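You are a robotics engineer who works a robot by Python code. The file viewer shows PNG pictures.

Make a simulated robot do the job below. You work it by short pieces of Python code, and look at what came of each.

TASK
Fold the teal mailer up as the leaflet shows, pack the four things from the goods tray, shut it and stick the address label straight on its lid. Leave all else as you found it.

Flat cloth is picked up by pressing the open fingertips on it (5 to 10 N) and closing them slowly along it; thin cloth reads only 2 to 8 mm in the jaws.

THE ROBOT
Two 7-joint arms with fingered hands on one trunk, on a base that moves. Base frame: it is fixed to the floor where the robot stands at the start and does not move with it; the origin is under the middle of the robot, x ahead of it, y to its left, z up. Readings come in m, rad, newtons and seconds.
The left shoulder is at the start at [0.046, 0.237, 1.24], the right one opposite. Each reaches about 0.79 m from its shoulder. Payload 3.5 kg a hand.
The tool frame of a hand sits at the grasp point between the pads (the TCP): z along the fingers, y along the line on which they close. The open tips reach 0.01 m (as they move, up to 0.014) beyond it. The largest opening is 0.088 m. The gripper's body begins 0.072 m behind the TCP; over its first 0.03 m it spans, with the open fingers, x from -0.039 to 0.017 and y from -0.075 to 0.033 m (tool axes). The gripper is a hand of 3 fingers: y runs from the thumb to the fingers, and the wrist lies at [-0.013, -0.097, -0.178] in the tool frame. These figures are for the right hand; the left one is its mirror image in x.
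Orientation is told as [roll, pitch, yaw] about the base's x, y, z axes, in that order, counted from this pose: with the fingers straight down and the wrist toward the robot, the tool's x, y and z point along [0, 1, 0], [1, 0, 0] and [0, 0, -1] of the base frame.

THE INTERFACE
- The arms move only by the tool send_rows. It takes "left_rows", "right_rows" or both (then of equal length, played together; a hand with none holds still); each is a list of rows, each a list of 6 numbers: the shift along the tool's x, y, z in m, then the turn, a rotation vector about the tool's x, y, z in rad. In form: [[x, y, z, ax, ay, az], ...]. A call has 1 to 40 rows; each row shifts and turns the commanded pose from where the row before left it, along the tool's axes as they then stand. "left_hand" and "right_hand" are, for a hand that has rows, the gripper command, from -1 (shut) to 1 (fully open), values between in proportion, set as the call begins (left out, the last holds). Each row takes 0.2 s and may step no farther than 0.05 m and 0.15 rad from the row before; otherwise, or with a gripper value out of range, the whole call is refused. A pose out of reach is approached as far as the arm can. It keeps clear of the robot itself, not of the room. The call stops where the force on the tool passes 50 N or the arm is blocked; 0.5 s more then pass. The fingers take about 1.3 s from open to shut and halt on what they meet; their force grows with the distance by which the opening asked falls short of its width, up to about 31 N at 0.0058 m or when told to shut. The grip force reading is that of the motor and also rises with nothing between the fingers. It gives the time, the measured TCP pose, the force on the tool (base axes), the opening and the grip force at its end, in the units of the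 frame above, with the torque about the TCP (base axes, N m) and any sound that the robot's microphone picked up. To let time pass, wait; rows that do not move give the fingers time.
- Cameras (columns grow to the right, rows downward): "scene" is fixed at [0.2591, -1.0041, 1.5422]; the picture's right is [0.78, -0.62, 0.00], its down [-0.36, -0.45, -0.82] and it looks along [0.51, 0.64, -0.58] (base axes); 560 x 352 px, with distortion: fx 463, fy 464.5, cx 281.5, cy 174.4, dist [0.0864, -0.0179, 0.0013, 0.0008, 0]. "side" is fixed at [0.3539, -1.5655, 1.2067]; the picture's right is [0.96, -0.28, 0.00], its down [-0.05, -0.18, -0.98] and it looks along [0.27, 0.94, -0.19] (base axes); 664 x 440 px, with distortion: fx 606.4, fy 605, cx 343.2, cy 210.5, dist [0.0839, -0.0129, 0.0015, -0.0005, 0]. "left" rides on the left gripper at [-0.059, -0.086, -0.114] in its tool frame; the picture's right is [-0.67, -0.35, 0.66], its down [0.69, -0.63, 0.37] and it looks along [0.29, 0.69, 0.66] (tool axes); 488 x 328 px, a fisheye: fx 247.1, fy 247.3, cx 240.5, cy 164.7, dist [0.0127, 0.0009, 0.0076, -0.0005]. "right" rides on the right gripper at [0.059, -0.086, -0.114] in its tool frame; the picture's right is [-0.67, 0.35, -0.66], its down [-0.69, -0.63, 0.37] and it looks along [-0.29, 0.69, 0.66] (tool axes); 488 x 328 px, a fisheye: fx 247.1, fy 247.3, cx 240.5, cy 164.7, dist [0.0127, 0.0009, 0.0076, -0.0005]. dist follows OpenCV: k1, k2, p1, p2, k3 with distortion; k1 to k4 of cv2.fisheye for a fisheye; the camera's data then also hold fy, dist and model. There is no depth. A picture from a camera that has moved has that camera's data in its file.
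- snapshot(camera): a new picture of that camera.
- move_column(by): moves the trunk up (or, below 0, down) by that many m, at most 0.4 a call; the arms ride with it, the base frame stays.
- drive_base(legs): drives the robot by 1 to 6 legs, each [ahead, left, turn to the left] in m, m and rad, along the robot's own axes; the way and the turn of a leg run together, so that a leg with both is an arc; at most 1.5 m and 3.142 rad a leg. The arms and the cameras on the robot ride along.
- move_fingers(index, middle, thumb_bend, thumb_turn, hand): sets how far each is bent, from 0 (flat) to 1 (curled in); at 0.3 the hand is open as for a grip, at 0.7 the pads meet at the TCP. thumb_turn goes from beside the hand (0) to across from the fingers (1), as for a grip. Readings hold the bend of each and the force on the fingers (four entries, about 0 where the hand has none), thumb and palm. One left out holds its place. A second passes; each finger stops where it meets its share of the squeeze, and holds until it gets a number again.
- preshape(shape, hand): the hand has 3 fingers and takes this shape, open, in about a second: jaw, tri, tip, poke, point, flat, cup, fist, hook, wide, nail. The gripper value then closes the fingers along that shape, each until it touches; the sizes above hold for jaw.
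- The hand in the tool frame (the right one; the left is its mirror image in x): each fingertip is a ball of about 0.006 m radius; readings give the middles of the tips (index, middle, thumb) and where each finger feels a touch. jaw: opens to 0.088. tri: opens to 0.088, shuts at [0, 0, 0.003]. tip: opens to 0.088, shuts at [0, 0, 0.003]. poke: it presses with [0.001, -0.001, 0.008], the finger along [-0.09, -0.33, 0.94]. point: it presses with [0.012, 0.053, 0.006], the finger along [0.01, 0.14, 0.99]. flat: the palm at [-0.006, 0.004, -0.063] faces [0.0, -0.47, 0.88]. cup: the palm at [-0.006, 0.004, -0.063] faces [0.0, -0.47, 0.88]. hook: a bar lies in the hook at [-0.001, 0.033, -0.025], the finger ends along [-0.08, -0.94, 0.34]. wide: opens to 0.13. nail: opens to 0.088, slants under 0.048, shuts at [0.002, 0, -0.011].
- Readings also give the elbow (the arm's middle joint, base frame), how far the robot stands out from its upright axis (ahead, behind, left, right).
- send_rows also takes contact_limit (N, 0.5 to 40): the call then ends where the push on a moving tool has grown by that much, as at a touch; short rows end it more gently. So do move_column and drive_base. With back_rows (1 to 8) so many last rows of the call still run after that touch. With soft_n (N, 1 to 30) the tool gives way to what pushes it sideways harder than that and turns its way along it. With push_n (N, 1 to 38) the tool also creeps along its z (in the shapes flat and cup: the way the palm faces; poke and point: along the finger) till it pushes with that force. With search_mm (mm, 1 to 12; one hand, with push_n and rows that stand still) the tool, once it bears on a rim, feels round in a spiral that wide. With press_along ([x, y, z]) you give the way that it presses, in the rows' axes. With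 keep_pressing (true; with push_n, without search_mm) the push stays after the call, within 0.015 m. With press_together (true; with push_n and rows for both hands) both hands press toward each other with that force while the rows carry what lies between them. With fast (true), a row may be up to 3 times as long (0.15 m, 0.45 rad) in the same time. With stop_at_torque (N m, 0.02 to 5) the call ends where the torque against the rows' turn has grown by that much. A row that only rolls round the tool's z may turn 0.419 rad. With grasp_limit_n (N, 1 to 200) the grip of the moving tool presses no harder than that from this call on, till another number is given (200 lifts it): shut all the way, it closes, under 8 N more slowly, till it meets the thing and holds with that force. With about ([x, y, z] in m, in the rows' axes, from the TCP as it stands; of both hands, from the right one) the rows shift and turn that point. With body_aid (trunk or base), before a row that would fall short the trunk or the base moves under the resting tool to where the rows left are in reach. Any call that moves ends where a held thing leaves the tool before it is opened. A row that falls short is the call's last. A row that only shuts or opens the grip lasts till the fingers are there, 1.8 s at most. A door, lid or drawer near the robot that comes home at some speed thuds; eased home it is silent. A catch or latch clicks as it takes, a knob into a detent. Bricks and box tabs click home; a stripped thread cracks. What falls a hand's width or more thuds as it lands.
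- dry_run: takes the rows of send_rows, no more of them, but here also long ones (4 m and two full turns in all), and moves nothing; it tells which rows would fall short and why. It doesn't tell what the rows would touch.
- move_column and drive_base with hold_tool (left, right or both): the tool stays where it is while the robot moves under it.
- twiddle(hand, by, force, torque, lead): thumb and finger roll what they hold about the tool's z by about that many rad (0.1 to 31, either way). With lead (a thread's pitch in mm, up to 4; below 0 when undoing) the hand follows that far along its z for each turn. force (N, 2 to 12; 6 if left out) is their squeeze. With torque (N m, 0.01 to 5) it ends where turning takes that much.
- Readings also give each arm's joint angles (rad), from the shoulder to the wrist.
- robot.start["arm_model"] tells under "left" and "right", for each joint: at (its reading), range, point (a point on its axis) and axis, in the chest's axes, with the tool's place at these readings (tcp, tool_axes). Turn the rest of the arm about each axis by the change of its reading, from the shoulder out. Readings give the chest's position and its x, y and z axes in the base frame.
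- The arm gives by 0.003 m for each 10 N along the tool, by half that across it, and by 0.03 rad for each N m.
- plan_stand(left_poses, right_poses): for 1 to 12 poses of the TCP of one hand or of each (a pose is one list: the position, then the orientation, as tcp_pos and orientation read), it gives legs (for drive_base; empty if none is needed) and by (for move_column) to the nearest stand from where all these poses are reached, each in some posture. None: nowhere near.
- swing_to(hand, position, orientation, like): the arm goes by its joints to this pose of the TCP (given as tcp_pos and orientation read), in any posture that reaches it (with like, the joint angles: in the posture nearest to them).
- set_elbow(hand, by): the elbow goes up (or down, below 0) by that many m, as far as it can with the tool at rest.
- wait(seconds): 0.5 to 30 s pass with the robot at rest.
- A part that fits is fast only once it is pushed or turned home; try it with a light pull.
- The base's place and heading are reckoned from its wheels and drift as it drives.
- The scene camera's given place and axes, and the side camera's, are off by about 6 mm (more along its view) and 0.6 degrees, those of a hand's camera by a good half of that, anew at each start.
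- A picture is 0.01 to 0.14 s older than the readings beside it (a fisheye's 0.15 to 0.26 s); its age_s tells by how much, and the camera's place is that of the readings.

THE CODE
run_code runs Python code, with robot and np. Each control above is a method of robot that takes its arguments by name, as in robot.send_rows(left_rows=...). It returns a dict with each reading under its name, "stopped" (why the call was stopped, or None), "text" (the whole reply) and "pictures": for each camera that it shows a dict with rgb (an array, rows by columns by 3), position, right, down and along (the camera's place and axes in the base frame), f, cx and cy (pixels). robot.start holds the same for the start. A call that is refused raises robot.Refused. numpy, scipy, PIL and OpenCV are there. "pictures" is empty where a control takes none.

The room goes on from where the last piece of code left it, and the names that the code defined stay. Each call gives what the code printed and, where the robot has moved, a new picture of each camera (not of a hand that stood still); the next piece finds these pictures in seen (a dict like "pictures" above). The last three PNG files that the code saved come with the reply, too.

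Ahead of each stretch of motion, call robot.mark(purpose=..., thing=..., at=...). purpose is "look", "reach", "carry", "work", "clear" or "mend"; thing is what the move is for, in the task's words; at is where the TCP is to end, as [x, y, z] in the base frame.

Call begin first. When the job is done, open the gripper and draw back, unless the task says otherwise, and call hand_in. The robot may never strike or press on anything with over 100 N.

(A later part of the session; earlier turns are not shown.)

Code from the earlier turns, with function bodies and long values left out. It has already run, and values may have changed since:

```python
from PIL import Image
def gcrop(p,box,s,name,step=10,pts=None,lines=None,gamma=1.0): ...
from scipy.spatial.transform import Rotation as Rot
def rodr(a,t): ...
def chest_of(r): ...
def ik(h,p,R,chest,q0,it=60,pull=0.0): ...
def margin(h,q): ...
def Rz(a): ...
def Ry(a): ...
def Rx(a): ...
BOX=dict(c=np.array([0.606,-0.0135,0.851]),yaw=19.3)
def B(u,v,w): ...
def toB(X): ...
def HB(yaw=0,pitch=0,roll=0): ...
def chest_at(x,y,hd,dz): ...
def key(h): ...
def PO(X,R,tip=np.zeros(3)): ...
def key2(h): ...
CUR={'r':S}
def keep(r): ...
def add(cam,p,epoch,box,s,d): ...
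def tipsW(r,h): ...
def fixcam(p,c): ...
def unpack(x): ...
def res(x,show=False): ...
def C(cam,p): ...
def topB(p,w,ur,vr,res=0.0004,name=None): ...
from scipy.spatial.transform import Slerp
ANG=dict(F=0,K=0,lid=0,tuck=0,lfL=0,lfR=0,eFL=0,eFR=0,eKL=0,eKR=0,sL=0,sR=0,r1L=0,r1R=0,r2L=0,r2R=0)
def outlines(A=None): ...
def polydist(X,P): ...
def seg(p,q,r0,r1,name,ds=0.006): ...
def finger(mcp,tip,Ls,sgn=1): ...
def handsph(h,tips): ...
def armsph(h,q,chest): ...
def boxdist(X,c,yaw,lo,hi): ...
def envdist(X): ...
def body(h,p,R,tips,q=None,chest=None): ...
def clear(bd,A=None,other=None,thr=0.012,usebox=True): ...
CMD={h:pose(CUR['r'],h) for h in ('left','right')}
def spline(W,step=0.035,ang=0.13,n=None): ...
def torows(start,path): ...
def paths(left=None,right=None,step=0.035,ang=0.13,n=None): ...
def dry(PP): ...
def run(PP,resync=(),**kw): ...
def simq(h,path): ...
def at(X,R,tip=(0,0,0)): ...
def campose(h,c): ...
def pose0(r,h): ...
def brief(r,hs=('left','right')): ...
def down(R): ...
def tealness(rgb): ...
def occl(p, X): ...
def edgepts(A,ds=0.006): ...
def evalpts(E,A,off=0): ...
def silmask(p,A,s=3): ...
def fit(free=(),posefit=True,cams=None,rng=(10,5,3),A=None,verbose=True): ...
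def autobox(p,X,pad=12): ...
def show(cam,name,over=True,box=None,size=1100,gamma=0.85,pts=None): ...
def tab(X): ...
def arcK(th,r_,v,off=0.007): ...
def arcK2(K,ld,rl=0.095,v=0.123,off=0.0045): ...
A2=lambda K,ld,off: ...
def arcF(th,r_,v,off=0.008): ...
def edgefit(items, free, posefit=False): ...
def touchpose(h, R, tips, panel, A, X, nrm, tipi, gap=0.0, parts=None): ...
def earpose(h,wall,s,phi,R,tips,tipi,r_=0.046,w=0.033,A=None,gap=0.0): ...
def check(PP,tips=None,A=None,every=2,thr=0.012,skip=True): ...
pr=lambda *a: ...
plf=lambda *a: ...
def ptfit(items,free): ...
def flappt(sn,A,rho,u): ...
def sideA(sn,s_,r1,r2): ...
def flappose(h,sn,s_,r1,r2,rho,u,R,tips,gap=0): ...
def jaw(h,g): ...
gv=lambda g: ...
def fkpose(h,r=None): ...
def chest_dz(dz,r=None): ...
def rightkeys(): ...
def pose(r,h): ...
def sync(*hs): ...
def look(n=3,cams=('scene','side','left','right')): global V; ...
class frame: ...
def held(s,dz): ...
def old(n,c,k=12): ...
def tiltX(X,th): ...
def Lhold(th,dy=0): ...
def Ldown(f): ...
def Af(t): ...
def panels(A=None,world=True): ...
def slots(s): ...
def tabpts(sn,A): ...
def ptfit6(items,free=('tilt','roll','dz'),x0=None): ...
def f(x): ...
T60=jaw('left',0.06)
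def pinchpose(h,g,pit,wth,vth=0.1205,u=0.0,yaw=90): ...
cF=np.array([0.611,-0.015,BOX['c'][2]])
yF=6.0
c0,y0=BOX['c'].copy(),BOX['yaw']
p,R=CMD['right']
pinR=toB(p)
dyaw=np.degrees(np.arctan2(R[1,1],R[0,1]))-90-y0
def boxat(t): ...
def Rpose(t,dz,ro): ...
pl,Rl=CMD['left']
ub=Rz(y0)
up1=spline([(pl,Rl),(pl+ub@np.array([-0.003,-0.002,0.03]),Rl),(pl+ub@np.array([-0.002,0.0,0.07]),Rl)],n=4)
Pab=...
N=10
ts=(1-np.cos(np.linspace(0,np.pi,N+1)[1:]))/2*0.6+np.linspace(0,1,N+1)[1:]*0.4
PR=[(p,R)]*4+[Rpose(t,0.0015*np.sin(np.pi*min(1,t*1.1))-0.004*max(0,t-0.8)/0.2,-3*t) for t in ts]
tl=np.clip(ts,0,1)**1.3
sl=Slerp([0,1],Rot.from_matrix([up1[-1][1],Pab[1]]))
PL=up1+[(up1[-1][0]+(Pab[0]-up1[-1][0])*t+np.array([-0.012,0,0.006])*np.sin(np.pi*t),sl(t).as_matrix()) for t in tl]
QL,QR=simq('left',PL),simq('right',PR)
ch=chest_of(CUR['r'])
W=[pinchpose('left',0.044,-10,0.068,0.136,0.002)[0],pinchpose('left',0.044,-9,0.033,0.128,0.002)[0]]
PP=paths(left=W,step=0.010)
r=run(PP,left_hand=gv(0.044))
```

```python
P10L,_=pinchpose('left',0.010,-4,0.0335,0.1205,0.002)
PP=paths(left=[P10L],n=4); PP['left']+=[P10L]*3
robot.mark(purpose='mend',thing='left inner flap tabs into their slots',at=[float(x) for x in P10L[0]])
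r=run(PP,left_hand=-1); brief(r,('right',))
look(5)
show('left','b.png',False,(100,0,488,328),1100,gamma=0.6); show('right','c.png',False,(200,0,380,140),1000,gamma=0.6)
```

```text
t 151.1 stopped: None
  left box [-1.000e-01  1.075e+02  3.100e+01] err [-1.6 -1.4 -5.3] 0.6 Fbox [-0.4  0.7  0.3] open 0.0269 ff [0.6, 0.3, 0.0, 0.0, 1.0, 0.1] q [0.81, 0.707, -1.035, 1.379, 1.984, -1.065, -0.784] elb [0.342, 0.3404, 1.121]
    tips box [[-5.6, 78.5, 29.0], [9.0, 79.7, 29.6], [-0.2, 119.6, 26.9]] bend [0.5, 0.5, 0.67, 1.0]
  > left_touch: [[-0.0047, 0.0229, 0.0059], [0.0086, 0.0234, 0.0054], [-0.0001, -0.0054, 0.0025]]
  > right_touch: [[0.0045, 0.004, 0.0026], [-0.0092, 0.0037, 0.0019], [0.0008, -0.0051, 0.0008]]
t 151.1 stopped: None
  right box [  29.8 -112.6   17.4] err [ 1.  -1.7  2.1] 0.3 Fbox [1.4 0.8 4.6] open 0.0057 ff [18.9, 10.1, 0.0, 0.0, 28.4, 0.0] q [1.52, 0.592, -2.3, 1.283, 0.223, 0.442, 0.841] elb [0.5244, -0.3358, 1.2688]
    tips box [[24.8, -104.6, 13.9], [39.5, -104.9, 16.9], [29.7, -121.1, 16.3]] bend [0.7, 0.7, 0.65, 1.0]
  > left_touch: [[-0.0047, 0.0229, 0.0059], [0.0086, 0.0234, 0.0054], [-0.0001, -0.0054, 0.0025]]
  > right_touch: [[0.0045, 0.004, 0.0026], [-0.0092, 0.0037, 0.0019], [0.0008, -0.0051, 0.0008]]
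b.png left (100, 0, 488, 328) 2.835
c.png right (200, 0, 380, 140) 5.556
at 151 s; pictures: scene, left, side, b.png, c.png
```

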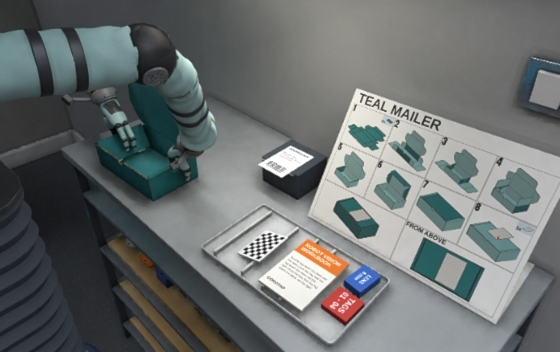

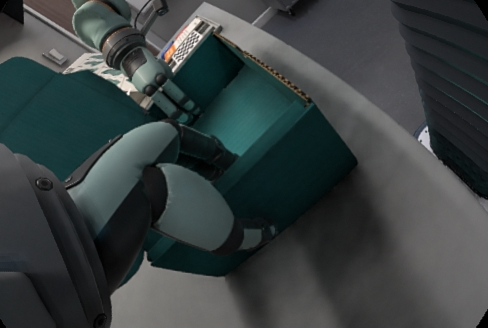

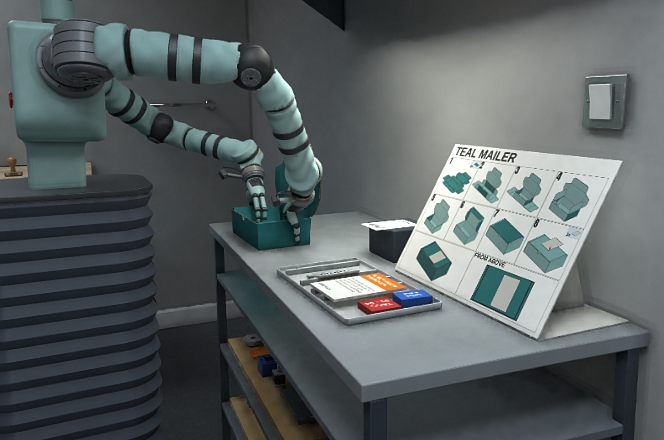

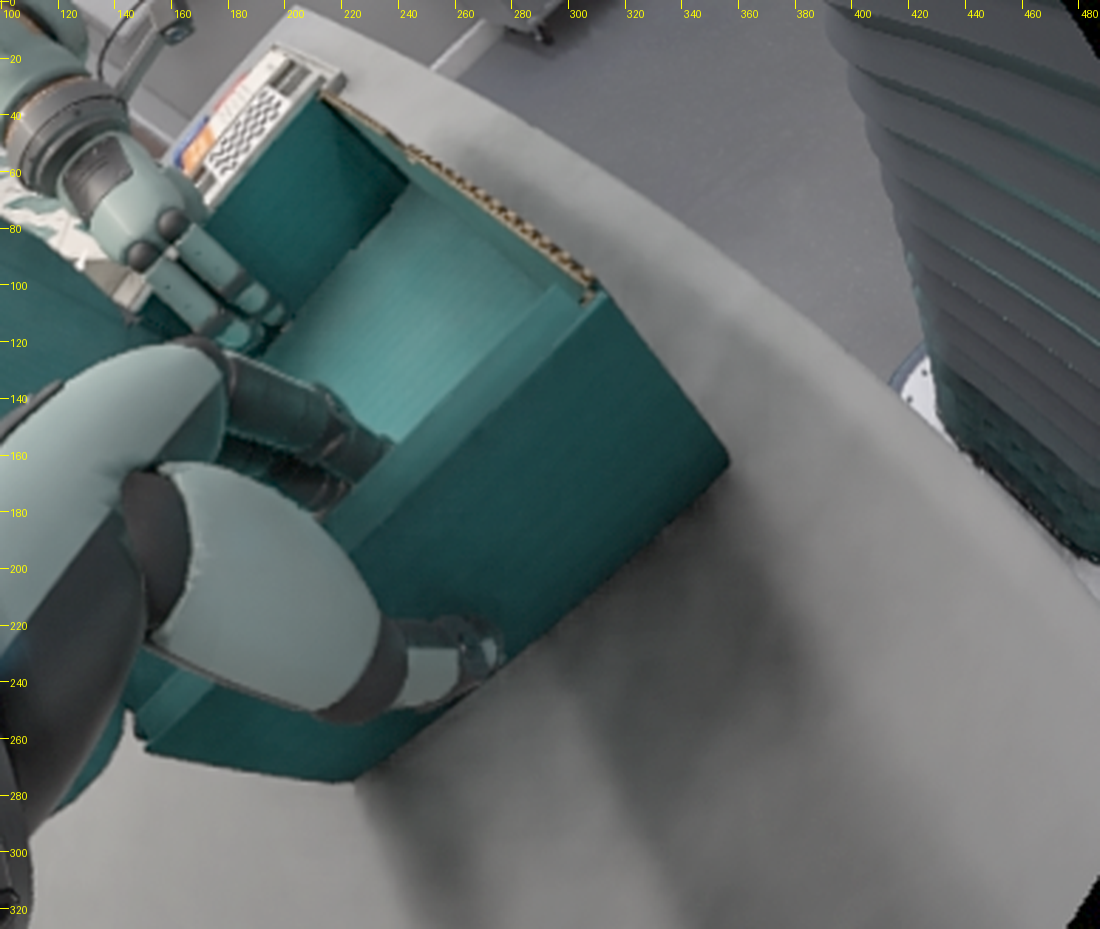

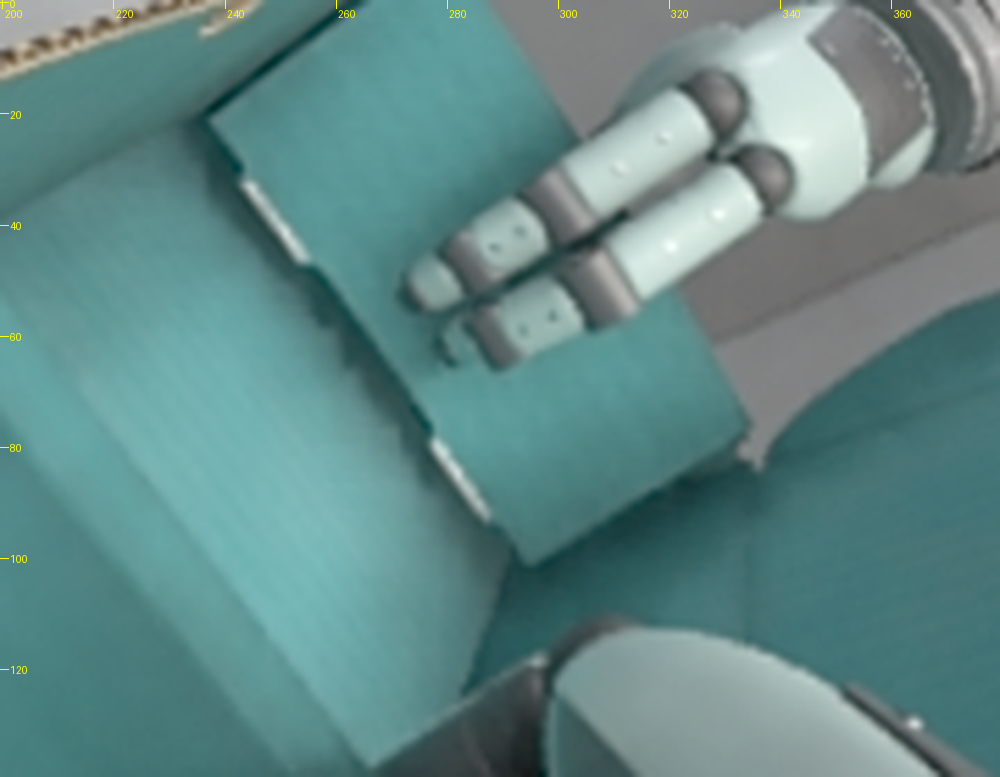

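```python
r=run({'left':[CMD['left']]*5},left_hand=-1); brief(r,('right',))
look(5)
show('right','c.png',False,(200,0,380,140),1000,gamma=0.6)
```

```text
t 152.2 stopped: None
  left box [  0.5 109.   31.9] err [-1.   0.2 -4.4] 0.5 Fbox [-0.6  7.3 -0.6] open 0.0153 ff [12.4, 4.8, 0.0, 0.1, 24.8, 0.0] q [0.81, 0.71, -1.033, 1.379, 1.986, -1.066, -0.787] elb [0.3398, 0.3412, 1.1212]
    tips box [[-5.6, 93.7, 31.1], [9.4, 93.4, 32.1], [-0.7, 109.8, 32.7]] bend [0.63, 0.63, 0.71, 1.0]
  > left_touch: [[-0.0055, 0.012, 0.0027], [0.0095, 0.0123, 0.0012], [-0.0005, 0.003, -0.0003]]
  > right_touch: [[0.0038, 0.0017, 0.001], [-0.01, 0.0029, 0.0011], [-0.0005, -0.0077, 0.0012]]
t 152.2 stopped: None
  right box [  28.6 -115.    16.1] err [-0.2 -4.1  0.8] 0.6 Fbox [ 1.1 -6.4  4.8] open 0.0056 ff [16.2, 8.7, 0.1, 0.1, 31.4, 0.0] q [1.52, 0.592, -2.306, 1.283, 0.222, 0.442, 0.841] elb [0.524, -0.3349, 1.2665]
    tips box [[24.3, -110.2, 13.3], [38.8, -109.4, 16.1], [29.2, -125.5, 15.3]] bend [0.71, 0.71, 0.64, 1.0]
  > left_touch: [[-0.0055, 0.012, 0.0027], [0.0095, 0.0123, 0.0012], [-0.0005, 0.003, -0.0003]]
  > right_touch: [[0.0038, 0.0017, 0.001], [-0.01, 0.0029, 0.0011], [-0.0005, -0.0077, 0.0012]]
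c.png right (200, 0, 380, 140) 5.556
at 152 s; pictures: scene, left, side, c.png
```

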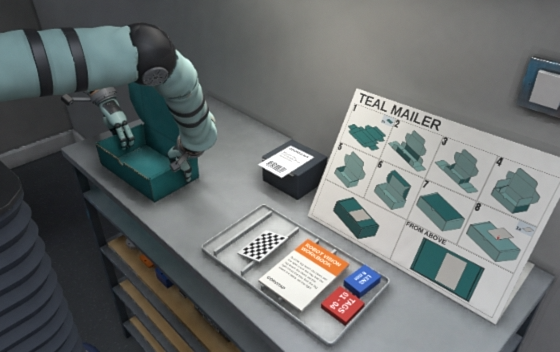

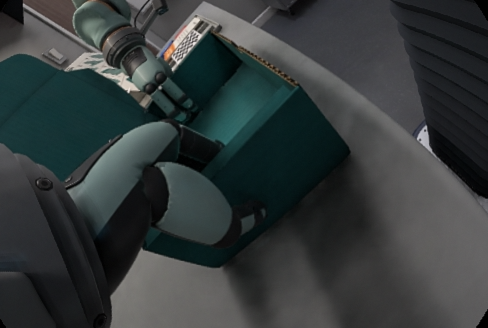

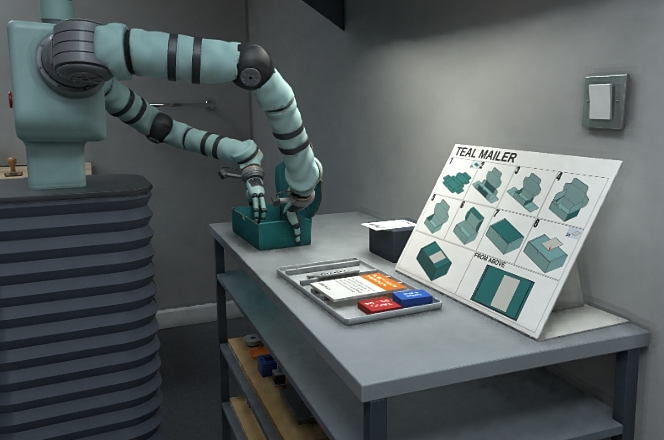

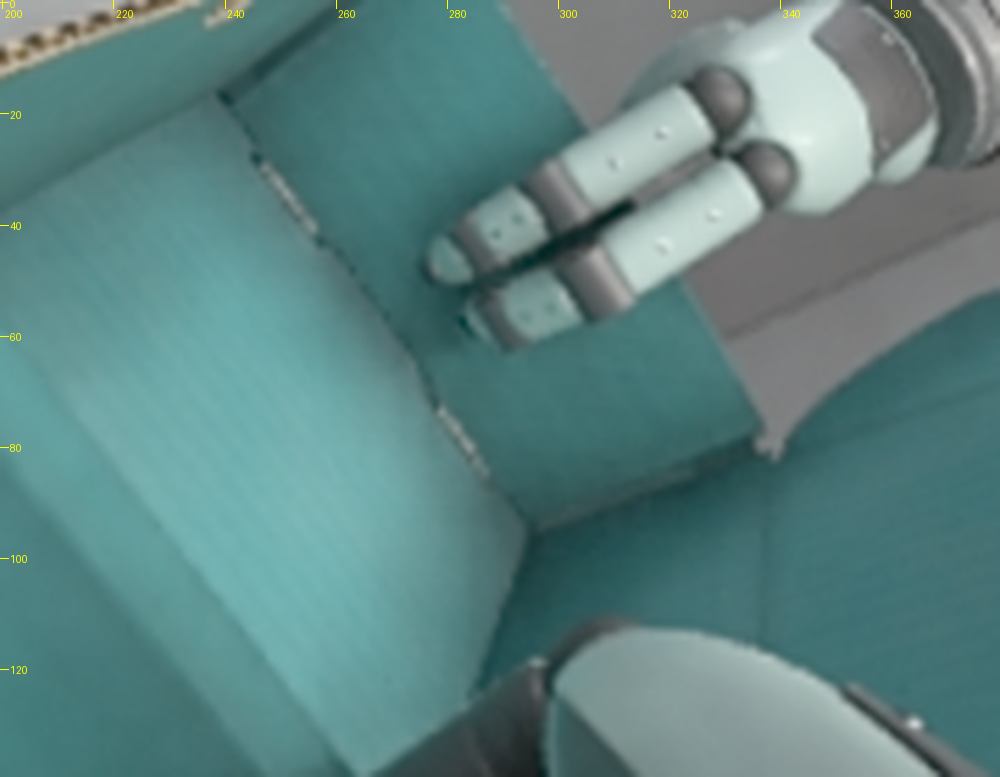

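```python
p,R=CMD['left']; Pn=(p+Rz(BOX['yaw'])@np.array([0,0.0045,-0.003]),R)
PP=paths(left=[Pn],n=3); PP['left']+=[Pn]*2
robot.mark(purpose='mend',thing='left inner flap tabs into their slots',at=[float(x) for x in Pn[0]])
r=run(PP,resync=('left',),push_n=10); brief(r,('right',))
look(5); show('right','c.png',False,(200,0,380,140),1000,gamma=0.6)
print(robot.dry_run(left_rows=[[0]*6])['text'],tipsW(CUR['r'],'left').round(4))
```

```text
t 153.5 stopped: None
  left box [  0.7 112.2  27.1] err [0. 0. 0.] 0.0 Fbox [-4.4  4.3 12.7] open 0.0161 ff [14.4, 6.2, 0.0, 0.0, 25.1, 0.0] q [0.798, 0.702, -1.026, 1.354, 1.997, -1.066, -0.817] elb [0.3379, 0.3373, 1.1196]
    tips box [[-4.3, 97.2, 26.7], [7.8, 96.2, 27.3], [-0.5, 112.9, 28.2]] bend [0.63, 0.63, 0.71, 1.0]
  > left_touch: [[-0.0049, 0.0131, 0.002], [0.0074, 0.0128, 0.0001], [-0.0009, 0.003, -0.0004]]
  > right_touch: [[0.0055, 0.0018, 0.0018], [-0.0105, 0.003, 0.0021], [-0.0002, -0.0064, 0.0011]]
t 153.5 stopped: None
  right box [  29.  -114.5   17.8] err [ 0.3 -3.6  2.5] 0.6 Fbox [ 1.8 -3.7  1.6] open 0.0055 ff [15.9, 8.9, 0.0, 0.1, 29.4, 0.1] q [1.52, 0.59, -2.306, 1.279, 0.222, 0.443, 0.843] elb [0.5254, -0.3342, 1.2651]
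    tips box [[24.7, -109.7, 15.0], [39.5, -108.9, 16.5], [29.6, -125.0, 17.0]] bend [0.71, 0.7, 0.64, 1.0]
  > left_touch: [[-0.0049, 0.0131, 0.002], [0.0074, 0.0128, 0.0001], [-0.0009, 0.003, -0.0004]]
  > right_touch: [[0.0055, 0.0018, 0.0018], [-0.0105, 0.003, 0.0021], [-0.0002, -0.0064, 0.0011]]
c.png right (200, 0, 380, 140) 5.556
every row is in reach
left fingertips at the last pose, as now bent (base frame): [[0.584, 0.08, 0.862], [0.597, 0.081, 0.863], [0.586, 0.096, 0.864]] [[0.5851 0.08   0.8674]
 [0.5972 0.0811 0.868 ]
 [0.5861 0.0962 0.8689]]
at 154 s; pictures: scene, left, side, c.png
```

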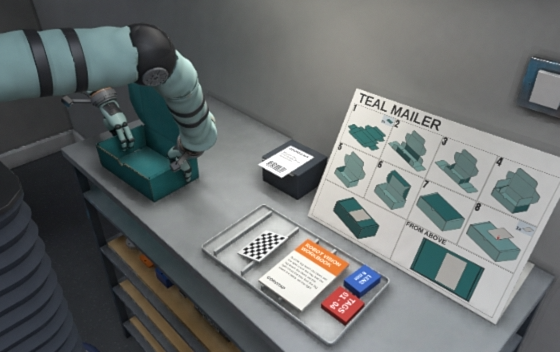

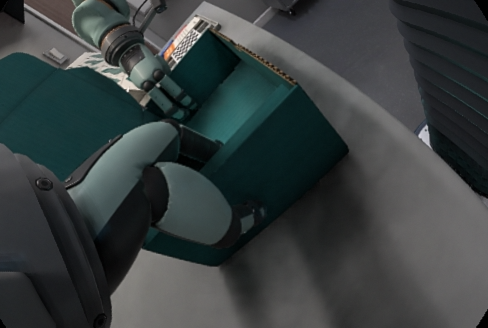

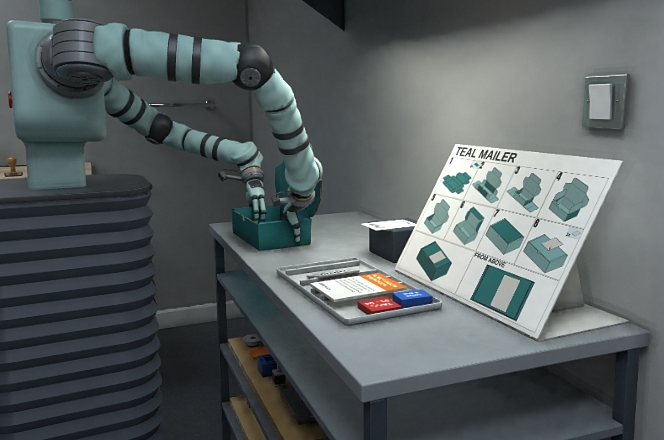

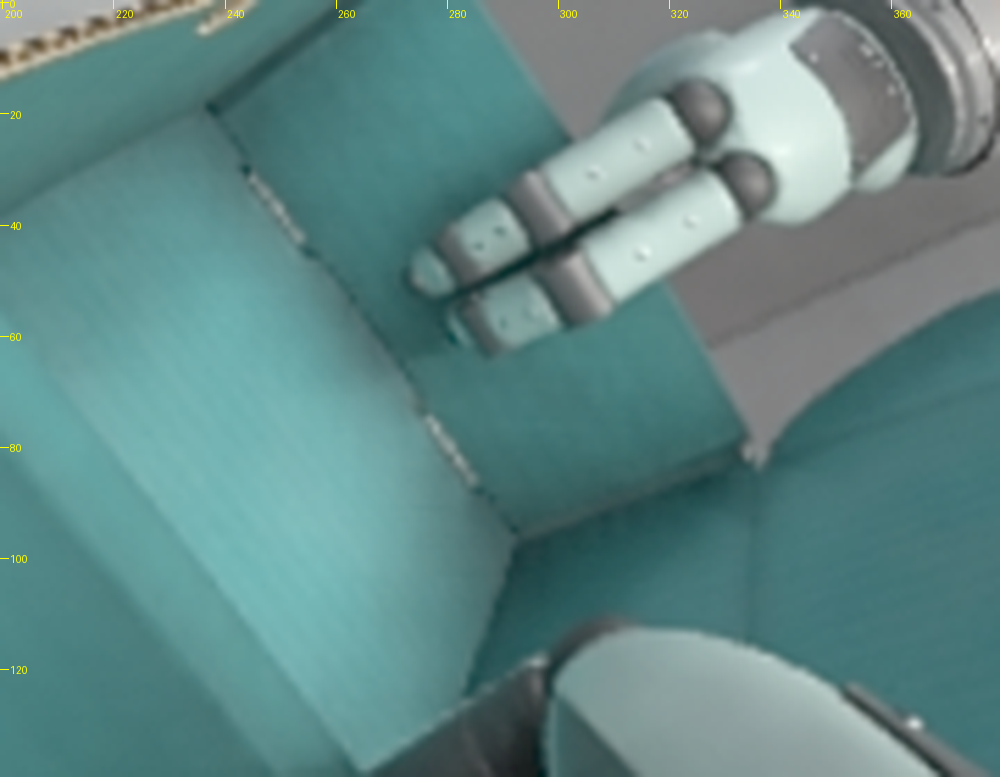

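```python
r=keep(robot.send_rows(left_rows=[[0,0.001,-0.001,0,0,0],[0,0.001,-0.001,0,0,0],[0]*6],left_hand=gv(0.024))); sync('left'); brief(r)
look(5); show('right','c.png',False,(200,0,380,140),1000,gamma=0.6)
```

```text
t 154.6 stopped: None
  left box [ -0.2 109.9  24.7] err [0. 0. 0.] 0.0 Fbox [-0.1 -0.4  0.2] open 0.0241 ff [0.4, 0.4, 0.1, 0.0, 1.5, 0.0] q [0.799, 0.698, -1.03, 1.358, 1.986, -1.065, -0.81] elb [0.3352, 0.3387, 1.1189]
    tips box [[-4.9, 91.1, 24.1], [9.0, 90.7, 24.8], [-0.4, 114.8, 24.3]] bend [0.59, 0.59, 0.65, 1.0]
  right box [  29.  -112.8   17.4] err [ 0.3 -1.9  2.1] 0.4 Fbox [-0.1 -2.8  4.6] open 0.0055 ff [16.5, 9.1, 0.0, 0.1, 28.4, 0.1] q [1.522, 0.59, -2.304, 1.283, 0.223, 0.442, 0.843] elb [0.5226, -0.3365, 1.2683]
    tips box [[24.7, -108.0, 14.6], [39.5, -107.2, 16.1], [28.3, -122.5, 15.7]] bend [0.71, 0.7, 0.64, 1.0]
  > left_touch: [[-0.0053, 0.0148, 0.003], [0.0093, 0.0134, 0.0013], [-0.0014, 0.0003, -0.0001]]
  > right_touch: [[0.0054, 0.003, 0.0019], [-0.0099, 0.0028, 0.0026], [0.0002, -0.0075, 0.0002]]
c.png right (200, 0, 380, 140) 5.556
at 155 s; pictures: scene, left, side, c.png
```

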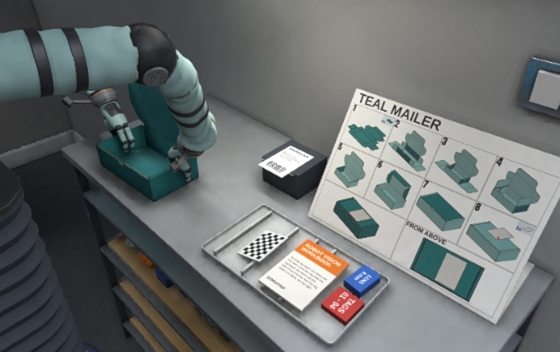

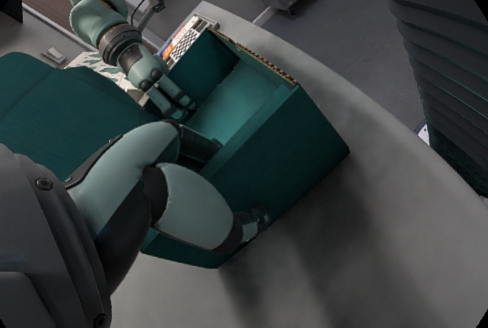

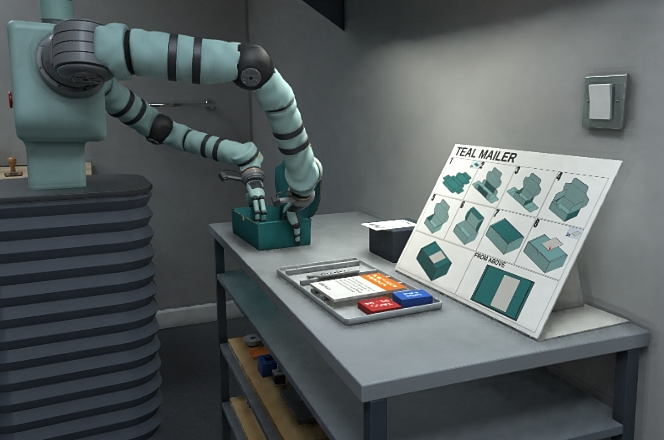

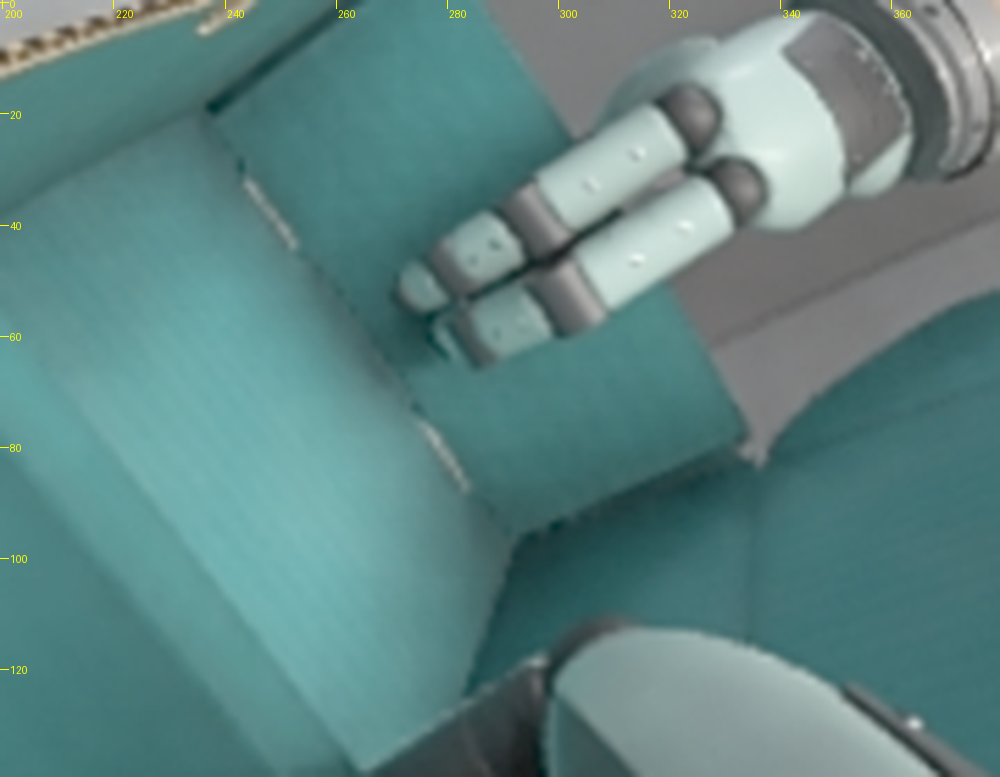

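```python
p,R=CMD['left']; Pn=(p+Rz(BOX['yaw'])@np.array([0,0.005,0.001]),R)
PP=paths(left=[Pn],n=3); PP['left']+=[Pn]*3
robot.mark(purpose='mend',thing='left inner flap tabs into their slots',at=[float(x) for x in Pn[0]])
r=run(PP,left_hand=-1); brief(r,('right',)); print(r.get('left_mean force'),r.get('right_mean force'))
look(5); show('right','c.png',False,(200,0,380,140),1000,gamma=0.6)
```

```text
t 156.5 stopped: None
  left box [ -1.5 114.7  25.2] err [-1.4 -0.2 -0.5] 0.2 Fbox [ 0.1 -3.5 -0.2] open 0.0149 ff [17.1, 7.3, 0.1, 0.1, 21.9, 0.0] q [0.792, 0.71, -1.025, 1.365, 1.997, -1.07, -0.817] elb [0.3375, 0.3422, 1.1173]
    tips box [[-5.1, 99.8, 25.0], [7.5, 98.6, 25.1], [-1.8, 115.3, 26.5]] bend [0.63, 0.62, 0.69, 1.0]
  > left_touch: [[-0.0037, 0.0114, 0.002], [0.0088, 0.0115, 0.0012], [0.0005, 0.0024, -0.0005]]
  > right_touch: [[0.0043, 0.0033, 0.0019], [-0.0107, 0.0037, 0.0017], [0.0003, -0.0065, 0.0009]]
t 156.5 stopped: None
  right box [  28.6 -112.1   17.1] err [-0.1 -1.2  1.8] 0.3 Fbox [-0.   1.   3.5] open 0.0054 ff [18.6, 9.6, 0.1, 0.0, 27.2, 0.1] q [1.52, 0.59, -2.302, 1.283, 0.225, 0.442, 0.843] elb [0.5226, -0.3365, 1.2683]
    tips box [[23.9, -105.8, 15.4], [39.3, -105.3, 16.2], [27.8, -121.5, 16.6]] bend [0.71, 0.7, 0.65, 1.0]
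  > left_touch: [[-0.0037, 0.0114, 0.002], [0.0088, 0.0115, 0.0012], [0.0005, 0.0024, -0.0005]]
  > right_touch: [[0.0043, 0.0033, 0.0019], [-0.0107, 0.0037, 0.0017], [0.0003, -0.0065, 0.0009]]
[0.81, -1.03, -0.04] [-0.09, -0.13, 3.62]
c.png right (200, 0, 380, 140) 5.556
at 157 s; pictures: scene, left, side, c.png
```

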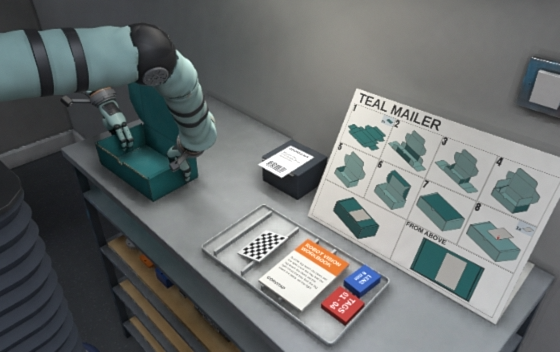

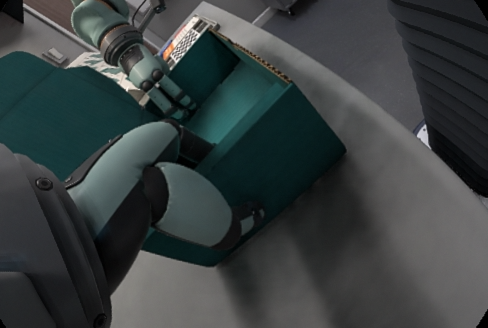

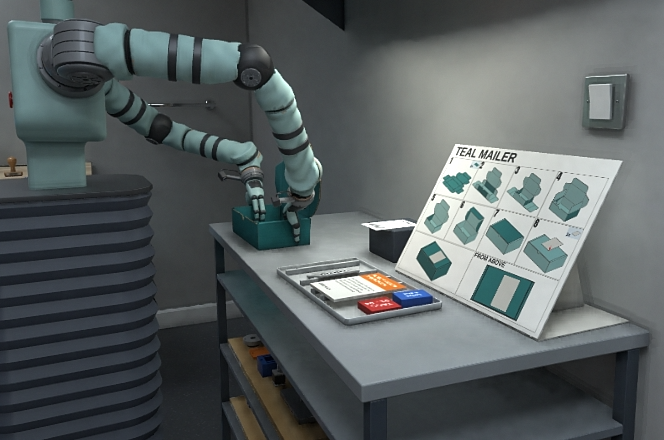

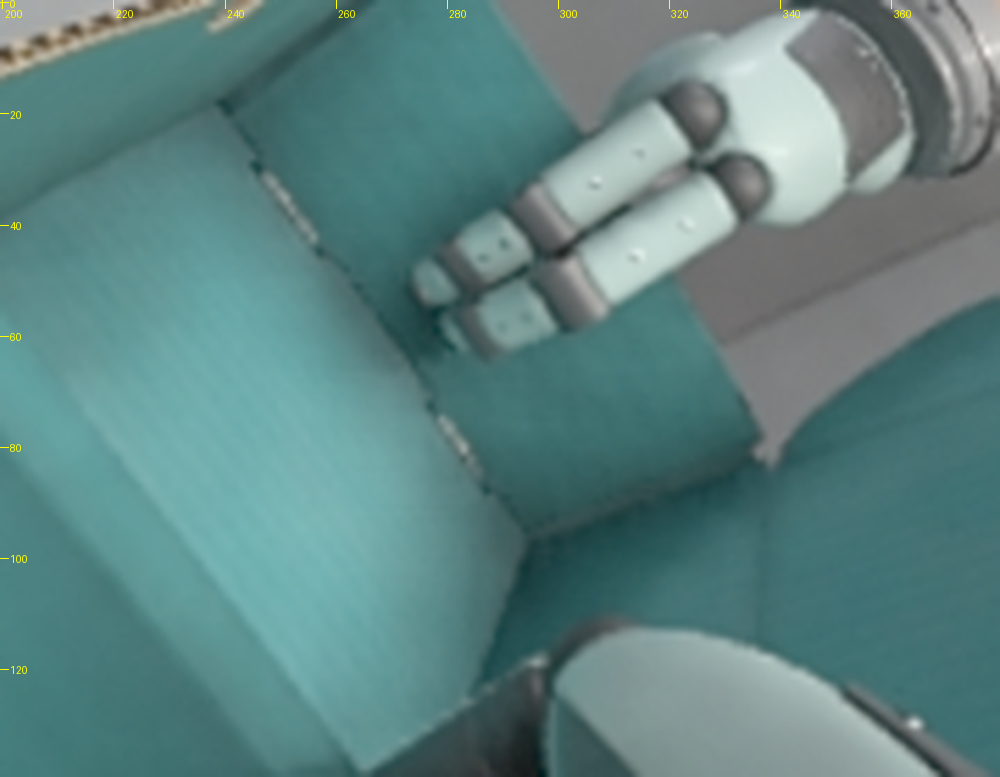

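```python
look(10,('right',)); a=gcrop(V['right'],(230,10,310,105),7,'a.png',10,gamma=0.6)
r=keep(robot.send_rows(left_rows=[[0,-0.0005,0.002,0,0,0]]*2+[[0]*6]*3,push_n=17)); sync('left'); brief(r); print(r.get('left_mean force'),r.get('right_mean force'))
look(10,('right',)); b=gcrop(V['right'],(230,10,310,105),7,'a.png',10,gamma=0.6)
im=Image.new('RGB',(1130,665)); im.paste(a,(0,0)); im.paste(b,(570,0)); im.save('a.png')
```

```text
t 157.7 stopped: None
  left box [  1.7 116.3  21.2] err [0. 0. 0.] 0.0 Fbox [ 5.2 -1.5 16.1] open 0.0142 ff [23.1, 8.1, 0.0, 0.0, 30.1, 0.1] q [0.785, 0.695, -1.014, 1.335, 1.998, -1.063, -0.841] elb [0.3378, 0.3385, 1.1169]
    tips box [[-10.8, 101.8, 20.2], [10.9, 101.0, 21.2], [-0.2, 117.4, 22.8]] bend [0.62, 0.63, 0.69, 1.0]
  right box [  27.4 -110.1   17.1] err [-1.3  0.7  1.8] 0.4 Fbox [0.4 0.7 3. ] open 0.0054 ff [18.8, 9.7, 0.1, 0.0, 27.2, 0.0] q [1.52, 0.586, -2.304, 1.279, 0.225, 0.443, 0.845] elb [0.5229, -0.3296, 1.2687]
    tips box [[23.3, -104.3, 13.7], [38.1, -103.4, 16.1], [26.6, -119.6, 16.5]] bend [0.7, 0.7, 0.65, 1.0]
  > left_touch: [[-0.0119, 0.0104, 0.0017], [0.0092, 0.0116, 0.0018], [-0.0023, 0.0028, -0.0014]]
  > right_touch: [[0.0059, 0.0027, 0.0038], [-0.0094, 0.0045, 0.0018], [-0.0005, -0.0055, 0.0011]]
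[3.14, -0.11, 18.6] [0.35, 0.8, 3.24]
at 158 s; pictures: scene, left, side, a.png
```

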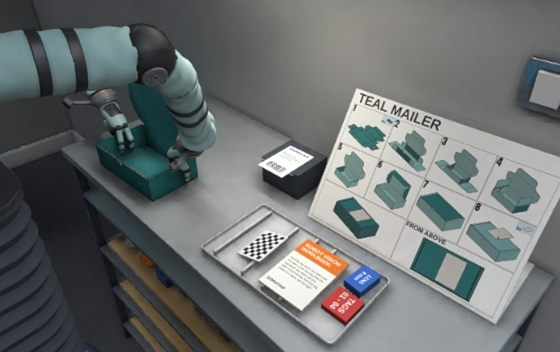

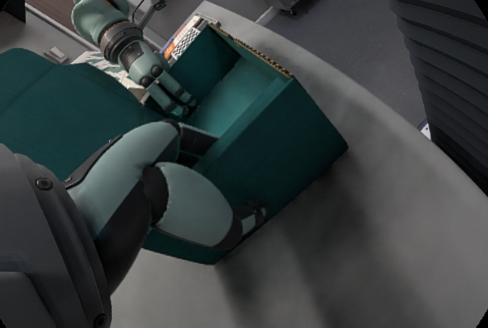

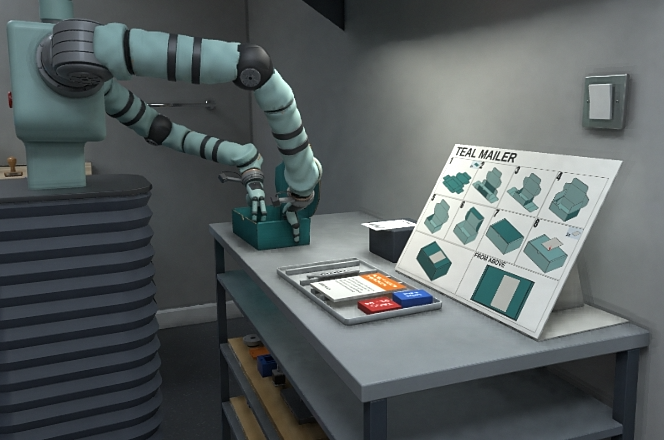

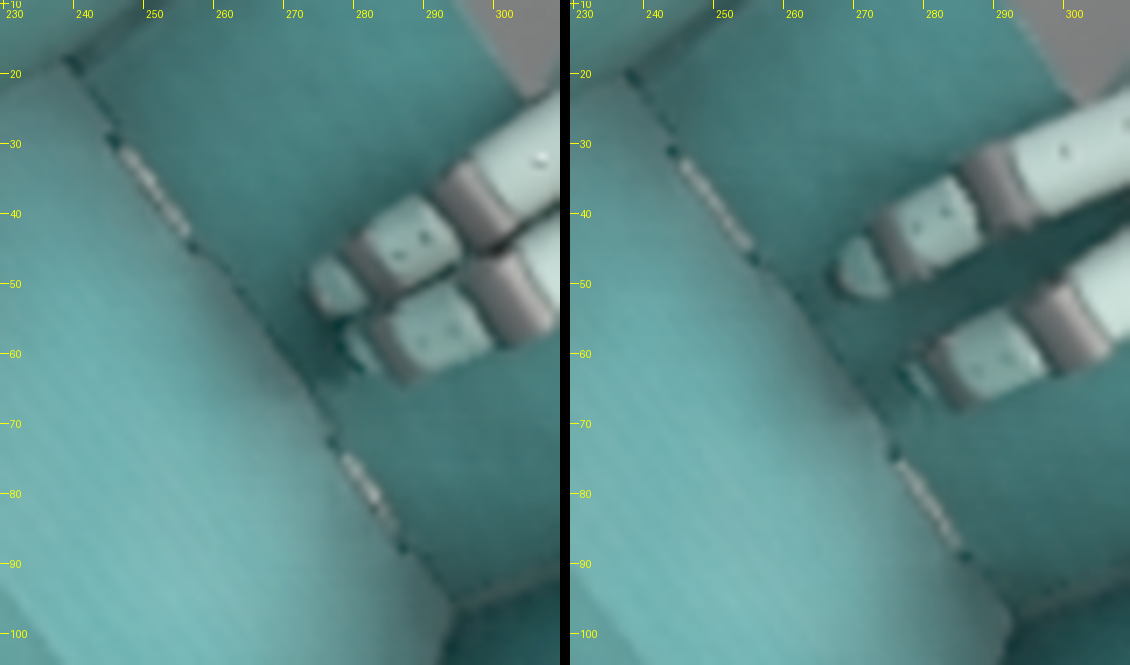

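```python
print(robot.dry_run(left_rows=[[0]*6])['text'],tipsW(CUR['r'],'left').round(4))
r=keep(robot.send_rows(left_rows=[[0,-0.0005,-0.001,0,0,0],[0,-0.0005,-0.001,0,0,0],[0]*6],left_hand=gv(0.022))); sync('left'); brief(r)
look(10,('right',)); gcrop(V['right'],(220,0,350,115),8,'a.png',10,gamma=0.6)
```

```text
every row is in reach
left fingertips at the last pose, as now bent (base frame): [[0.576, 0.082, 0.854], [0.597, 0.085, 0.855], [0.583, 0.099, 0.856]] [[0.5779 0.0835 0.8609]
 [0.5994 0.0863 0.8619]
 [0.5857 0.1007 0.8635]]
t 158.8 stopped: None
  left box [ -0.5 118.   14. ] err [0. 0. 0.] 0.0 Fbox [-1.3 -0.4  0. ] open 0.0244 ff [0.6, 0.1, 0.0, 0.0, 0.0, 0.0] q [0.778, 0.695, -1.019, 1.333, 1.993, -1.066, -0.845] elb [0.3359, 0.3402, 1.1117]
    tips box [[-12.3, 99.4, 12.5], [8.1, 97.9, 13.7], [-2.7, 125.9, 13.7]] bend [0.57, 0.58, 0.62, 1.0]
  right box [  27.6 -112.3   15.3] err [-1.2 -1.4 -0. ] 0.5 Fbox [-0.1  0.4  2.2] open 0.0054 ff [18.4, 9.4, 0.1, 0.1, 27.5, 0.0] q [1.52, 0.59, -2.304, 1.285, 0.225, 0.44, 0.845] elb [0.523, -0.3358, 1.2655]
    tips box [[22.4, -106.1, 12.3], [38.3, -105.6, 14.3], [26.7, -121.8, 14.8]] bend [0.7, 0.7, 0.65, 1.0]
  > left_touch: [[-0.0121, 0.0141, 0.003], -, -]
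  > right_touch: [[0.0055, 0.0033, 0.0014], [-0.0106, 0.0046, 0.0021], [-0.0001, -0.0058, 0.001]]
at 159 s; pictures: scene, left, side, a.png
```

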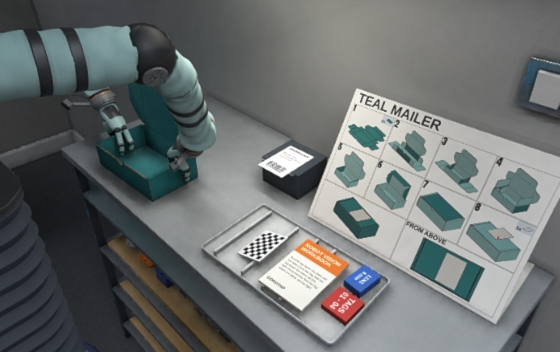

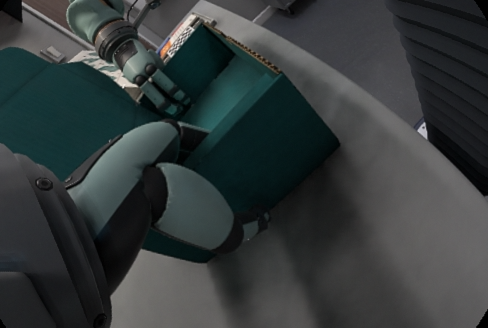

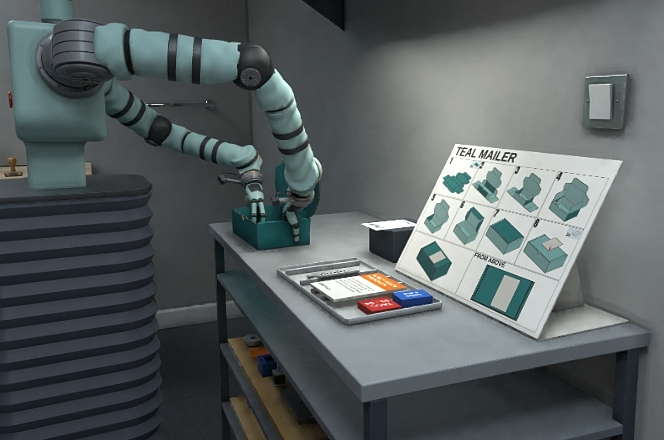

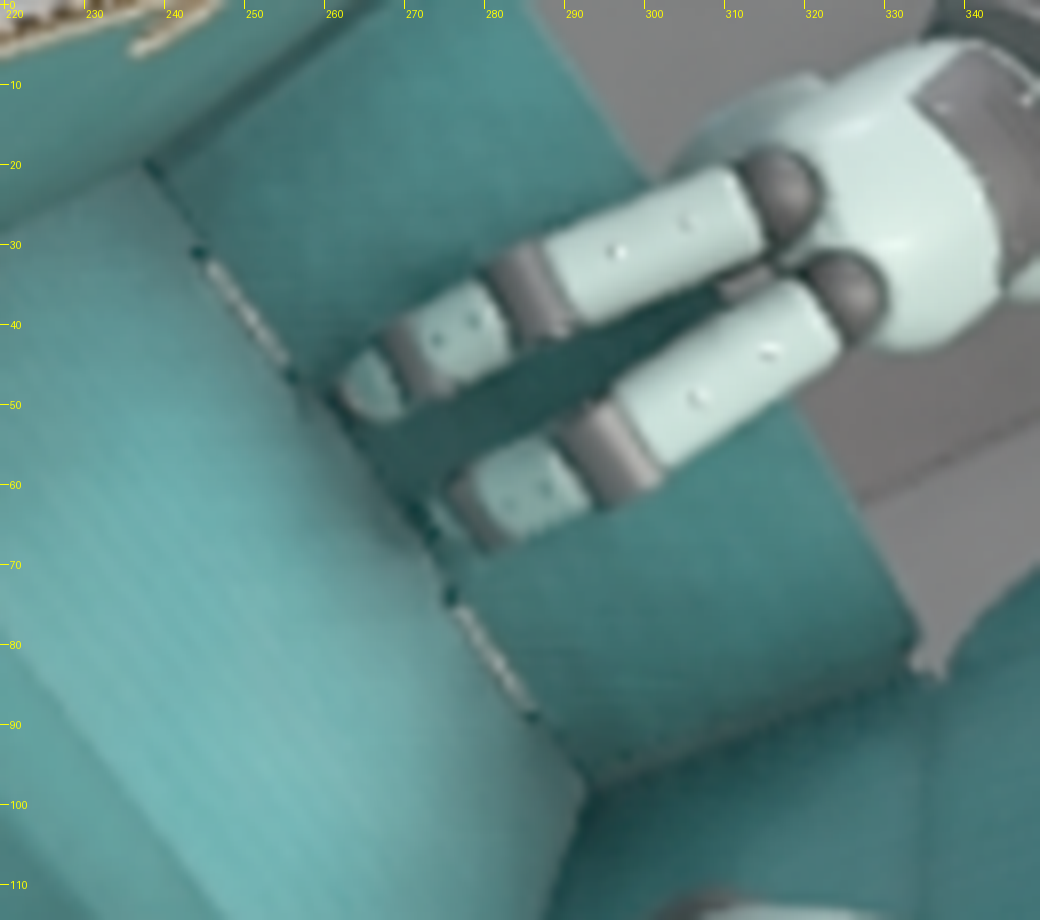

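```python
look(6); ANG.update(sL=89,r1L=78,r2L=102,tilt=0,dz=0,roll=0); fit(('K','sL'),rng=(6,4,3)); r=CUR['r']; brief(r,('left',))
tips=np.array(r['left_fingertips']); p,R=pose(r,'left'); vax=Rz(BOX['yaw'])@np.array([1.,0,0]); ft=p+R@tips[:2].mean(0)
for dp in (0,5,10,15):
    Q=rodr(vax,np.radians(-dp)); R2=Q@R; p2=ft+Q@(p-ft)
    print(dp,toB(p2+tips@R2.T).round(4).tolist(),clear(body('left',p2,R2,tips),None,None,0.008))
gcrop(V['right'],(260,0,380,90),9,'a.png',10,gamma=0.6); show('scene','b.png',False,(95,95,165,175),900,gamma=0.6)
```

```text
fit [ 0.6046 -0.0135  0.8407] 9.15 {'K': (np.float64(83.2), np.float64(0.1)), 'sL': (np.float64(93.8), np.float64(0.7))} n [('scene', 198), ('side', 225), ('left', 114), ('right', 88)] rms 0.65
t 158.8 stopped: None
  left box [ -0.9 116.3  14. ] err [0. 0. 0.] 0.0 Fbox [-1.3 -0.4  0. ] open 0.0244 ff [0.6, 0.1, 0.0, 0.0, 0.0, 0.0] q [0.778, 0.695, -1.019, 1.333, 1.993, -1.066, -0.845] elb [0.3359, 0.3402, 1.1117]
    tips box [[-12.4, 97.6, 12.5], [7.9, 96.3, 13.7], [-3.1, 124.1, 13.7]] bend [0.57, 0.58, 0.62, 1.0]
  > left_touch: [[-0.0121, 0.0141, 0.003], -, -]
  > right_touch: [[0.0055, 0.0033, 0.0014], [-0.0106, 0.0046, 0.0021], [-0.0001, -0.0058, 0.001]]
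0 [[-0.0124, 0.0976, 0.0125], [0.0079, 0.0963, 0.0137], [-0.0031, 0.1241, 0.0137]] index1~r1L:-2 index1~r2L:-2 index3~r2L:0 middle3~r2L:1 middle1~r1L:2 middle1~r2L:2 index1~sL:3 index3~base:4 index3~eFL:4 palm~r1L:4 palm~r2L:4 index3~table:6 middle3~base:6 middle3~eKL:6 palm~sL:6 thumb2~sL:6 index3~sL:7 middle1~sL:7 middle3~sL:8 middle3~table:8 thumb2~table:8
5 [[-0.0124, 0.0975, 0.0124], [0.0079, 0.0963, 0.0138], [-0.0031, 0.1241, 0.0113]] index1~r1L:-7 index1~r2L:-7 middle1~r1L:-3 middle1~r2L:-3 index1~sL:-1 index3~r2L:0 middle3~r2L:1 middle1~sL:3 index3~base:4 index3~eFL:4 palm~r1L:4 palm~sL:4 middle3~eKL:5 palm~r2L:5 thumb2~table:5 index3~table:6 middle3~base:6 thumb2~sL:6 index1~eFL:7 index3~sL:7 middle3~sL:8 middle3~table:8
10 [[-0.0124, 0.0975, 0.0124], [0.0079, 0.0964, 0.0138], [-0.0031, 0.1238, 0.0089]] index1~r1L:-9 index1~r2L:-8 middle1~r1L:-6 middle1~r2L:-6 index1~sL:-5 middle1~sL:-1 index3~r2L:0 middle3~r2L:1 thumb2~table:3 index1~eFL:4 index3~base:4 index3~eFL:4 palm~r1L:4 palm~sL:4 middle3~eKL:5 thumb2~sL:5 index2~r2L:6 index3~table:6 middle1~eKL:6 middle3~base:6 index3~sL:7 palm~r2L:7 thumb2~base:7 middle3~sL:8 middle3~table:8
15 [[-0.0124, 0.0974, 0.0124], [0.0079, 0.0965, 0.0139], [-0.0031, 0.1234, 0.0066]] index1~r1L:-9 index1~sL:-9 middle1~r1L:-9 middle1~r2L:-8 index1~r2L:-7 middle1~sL:-4 index3~r2L:0 index1~eFL:1 middle3~r2L:1 thumb2~table:1 index2~r2L:3 middle1~eKL:3 index3~base:4 index3~eFL:4 middle3~eKL:5 thumb2~sL:5 index3~table:6 middle3~base:6 palm~r1L:6 palm~sL:6 thumb2~base:6 index3~sL:7 middle3~sL:8 middle3~table:8 thumb2~eFL:8
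b.png scene (95, 95, 165, 175) 11.25
at 159 s; pictures: a.png, b.png
```

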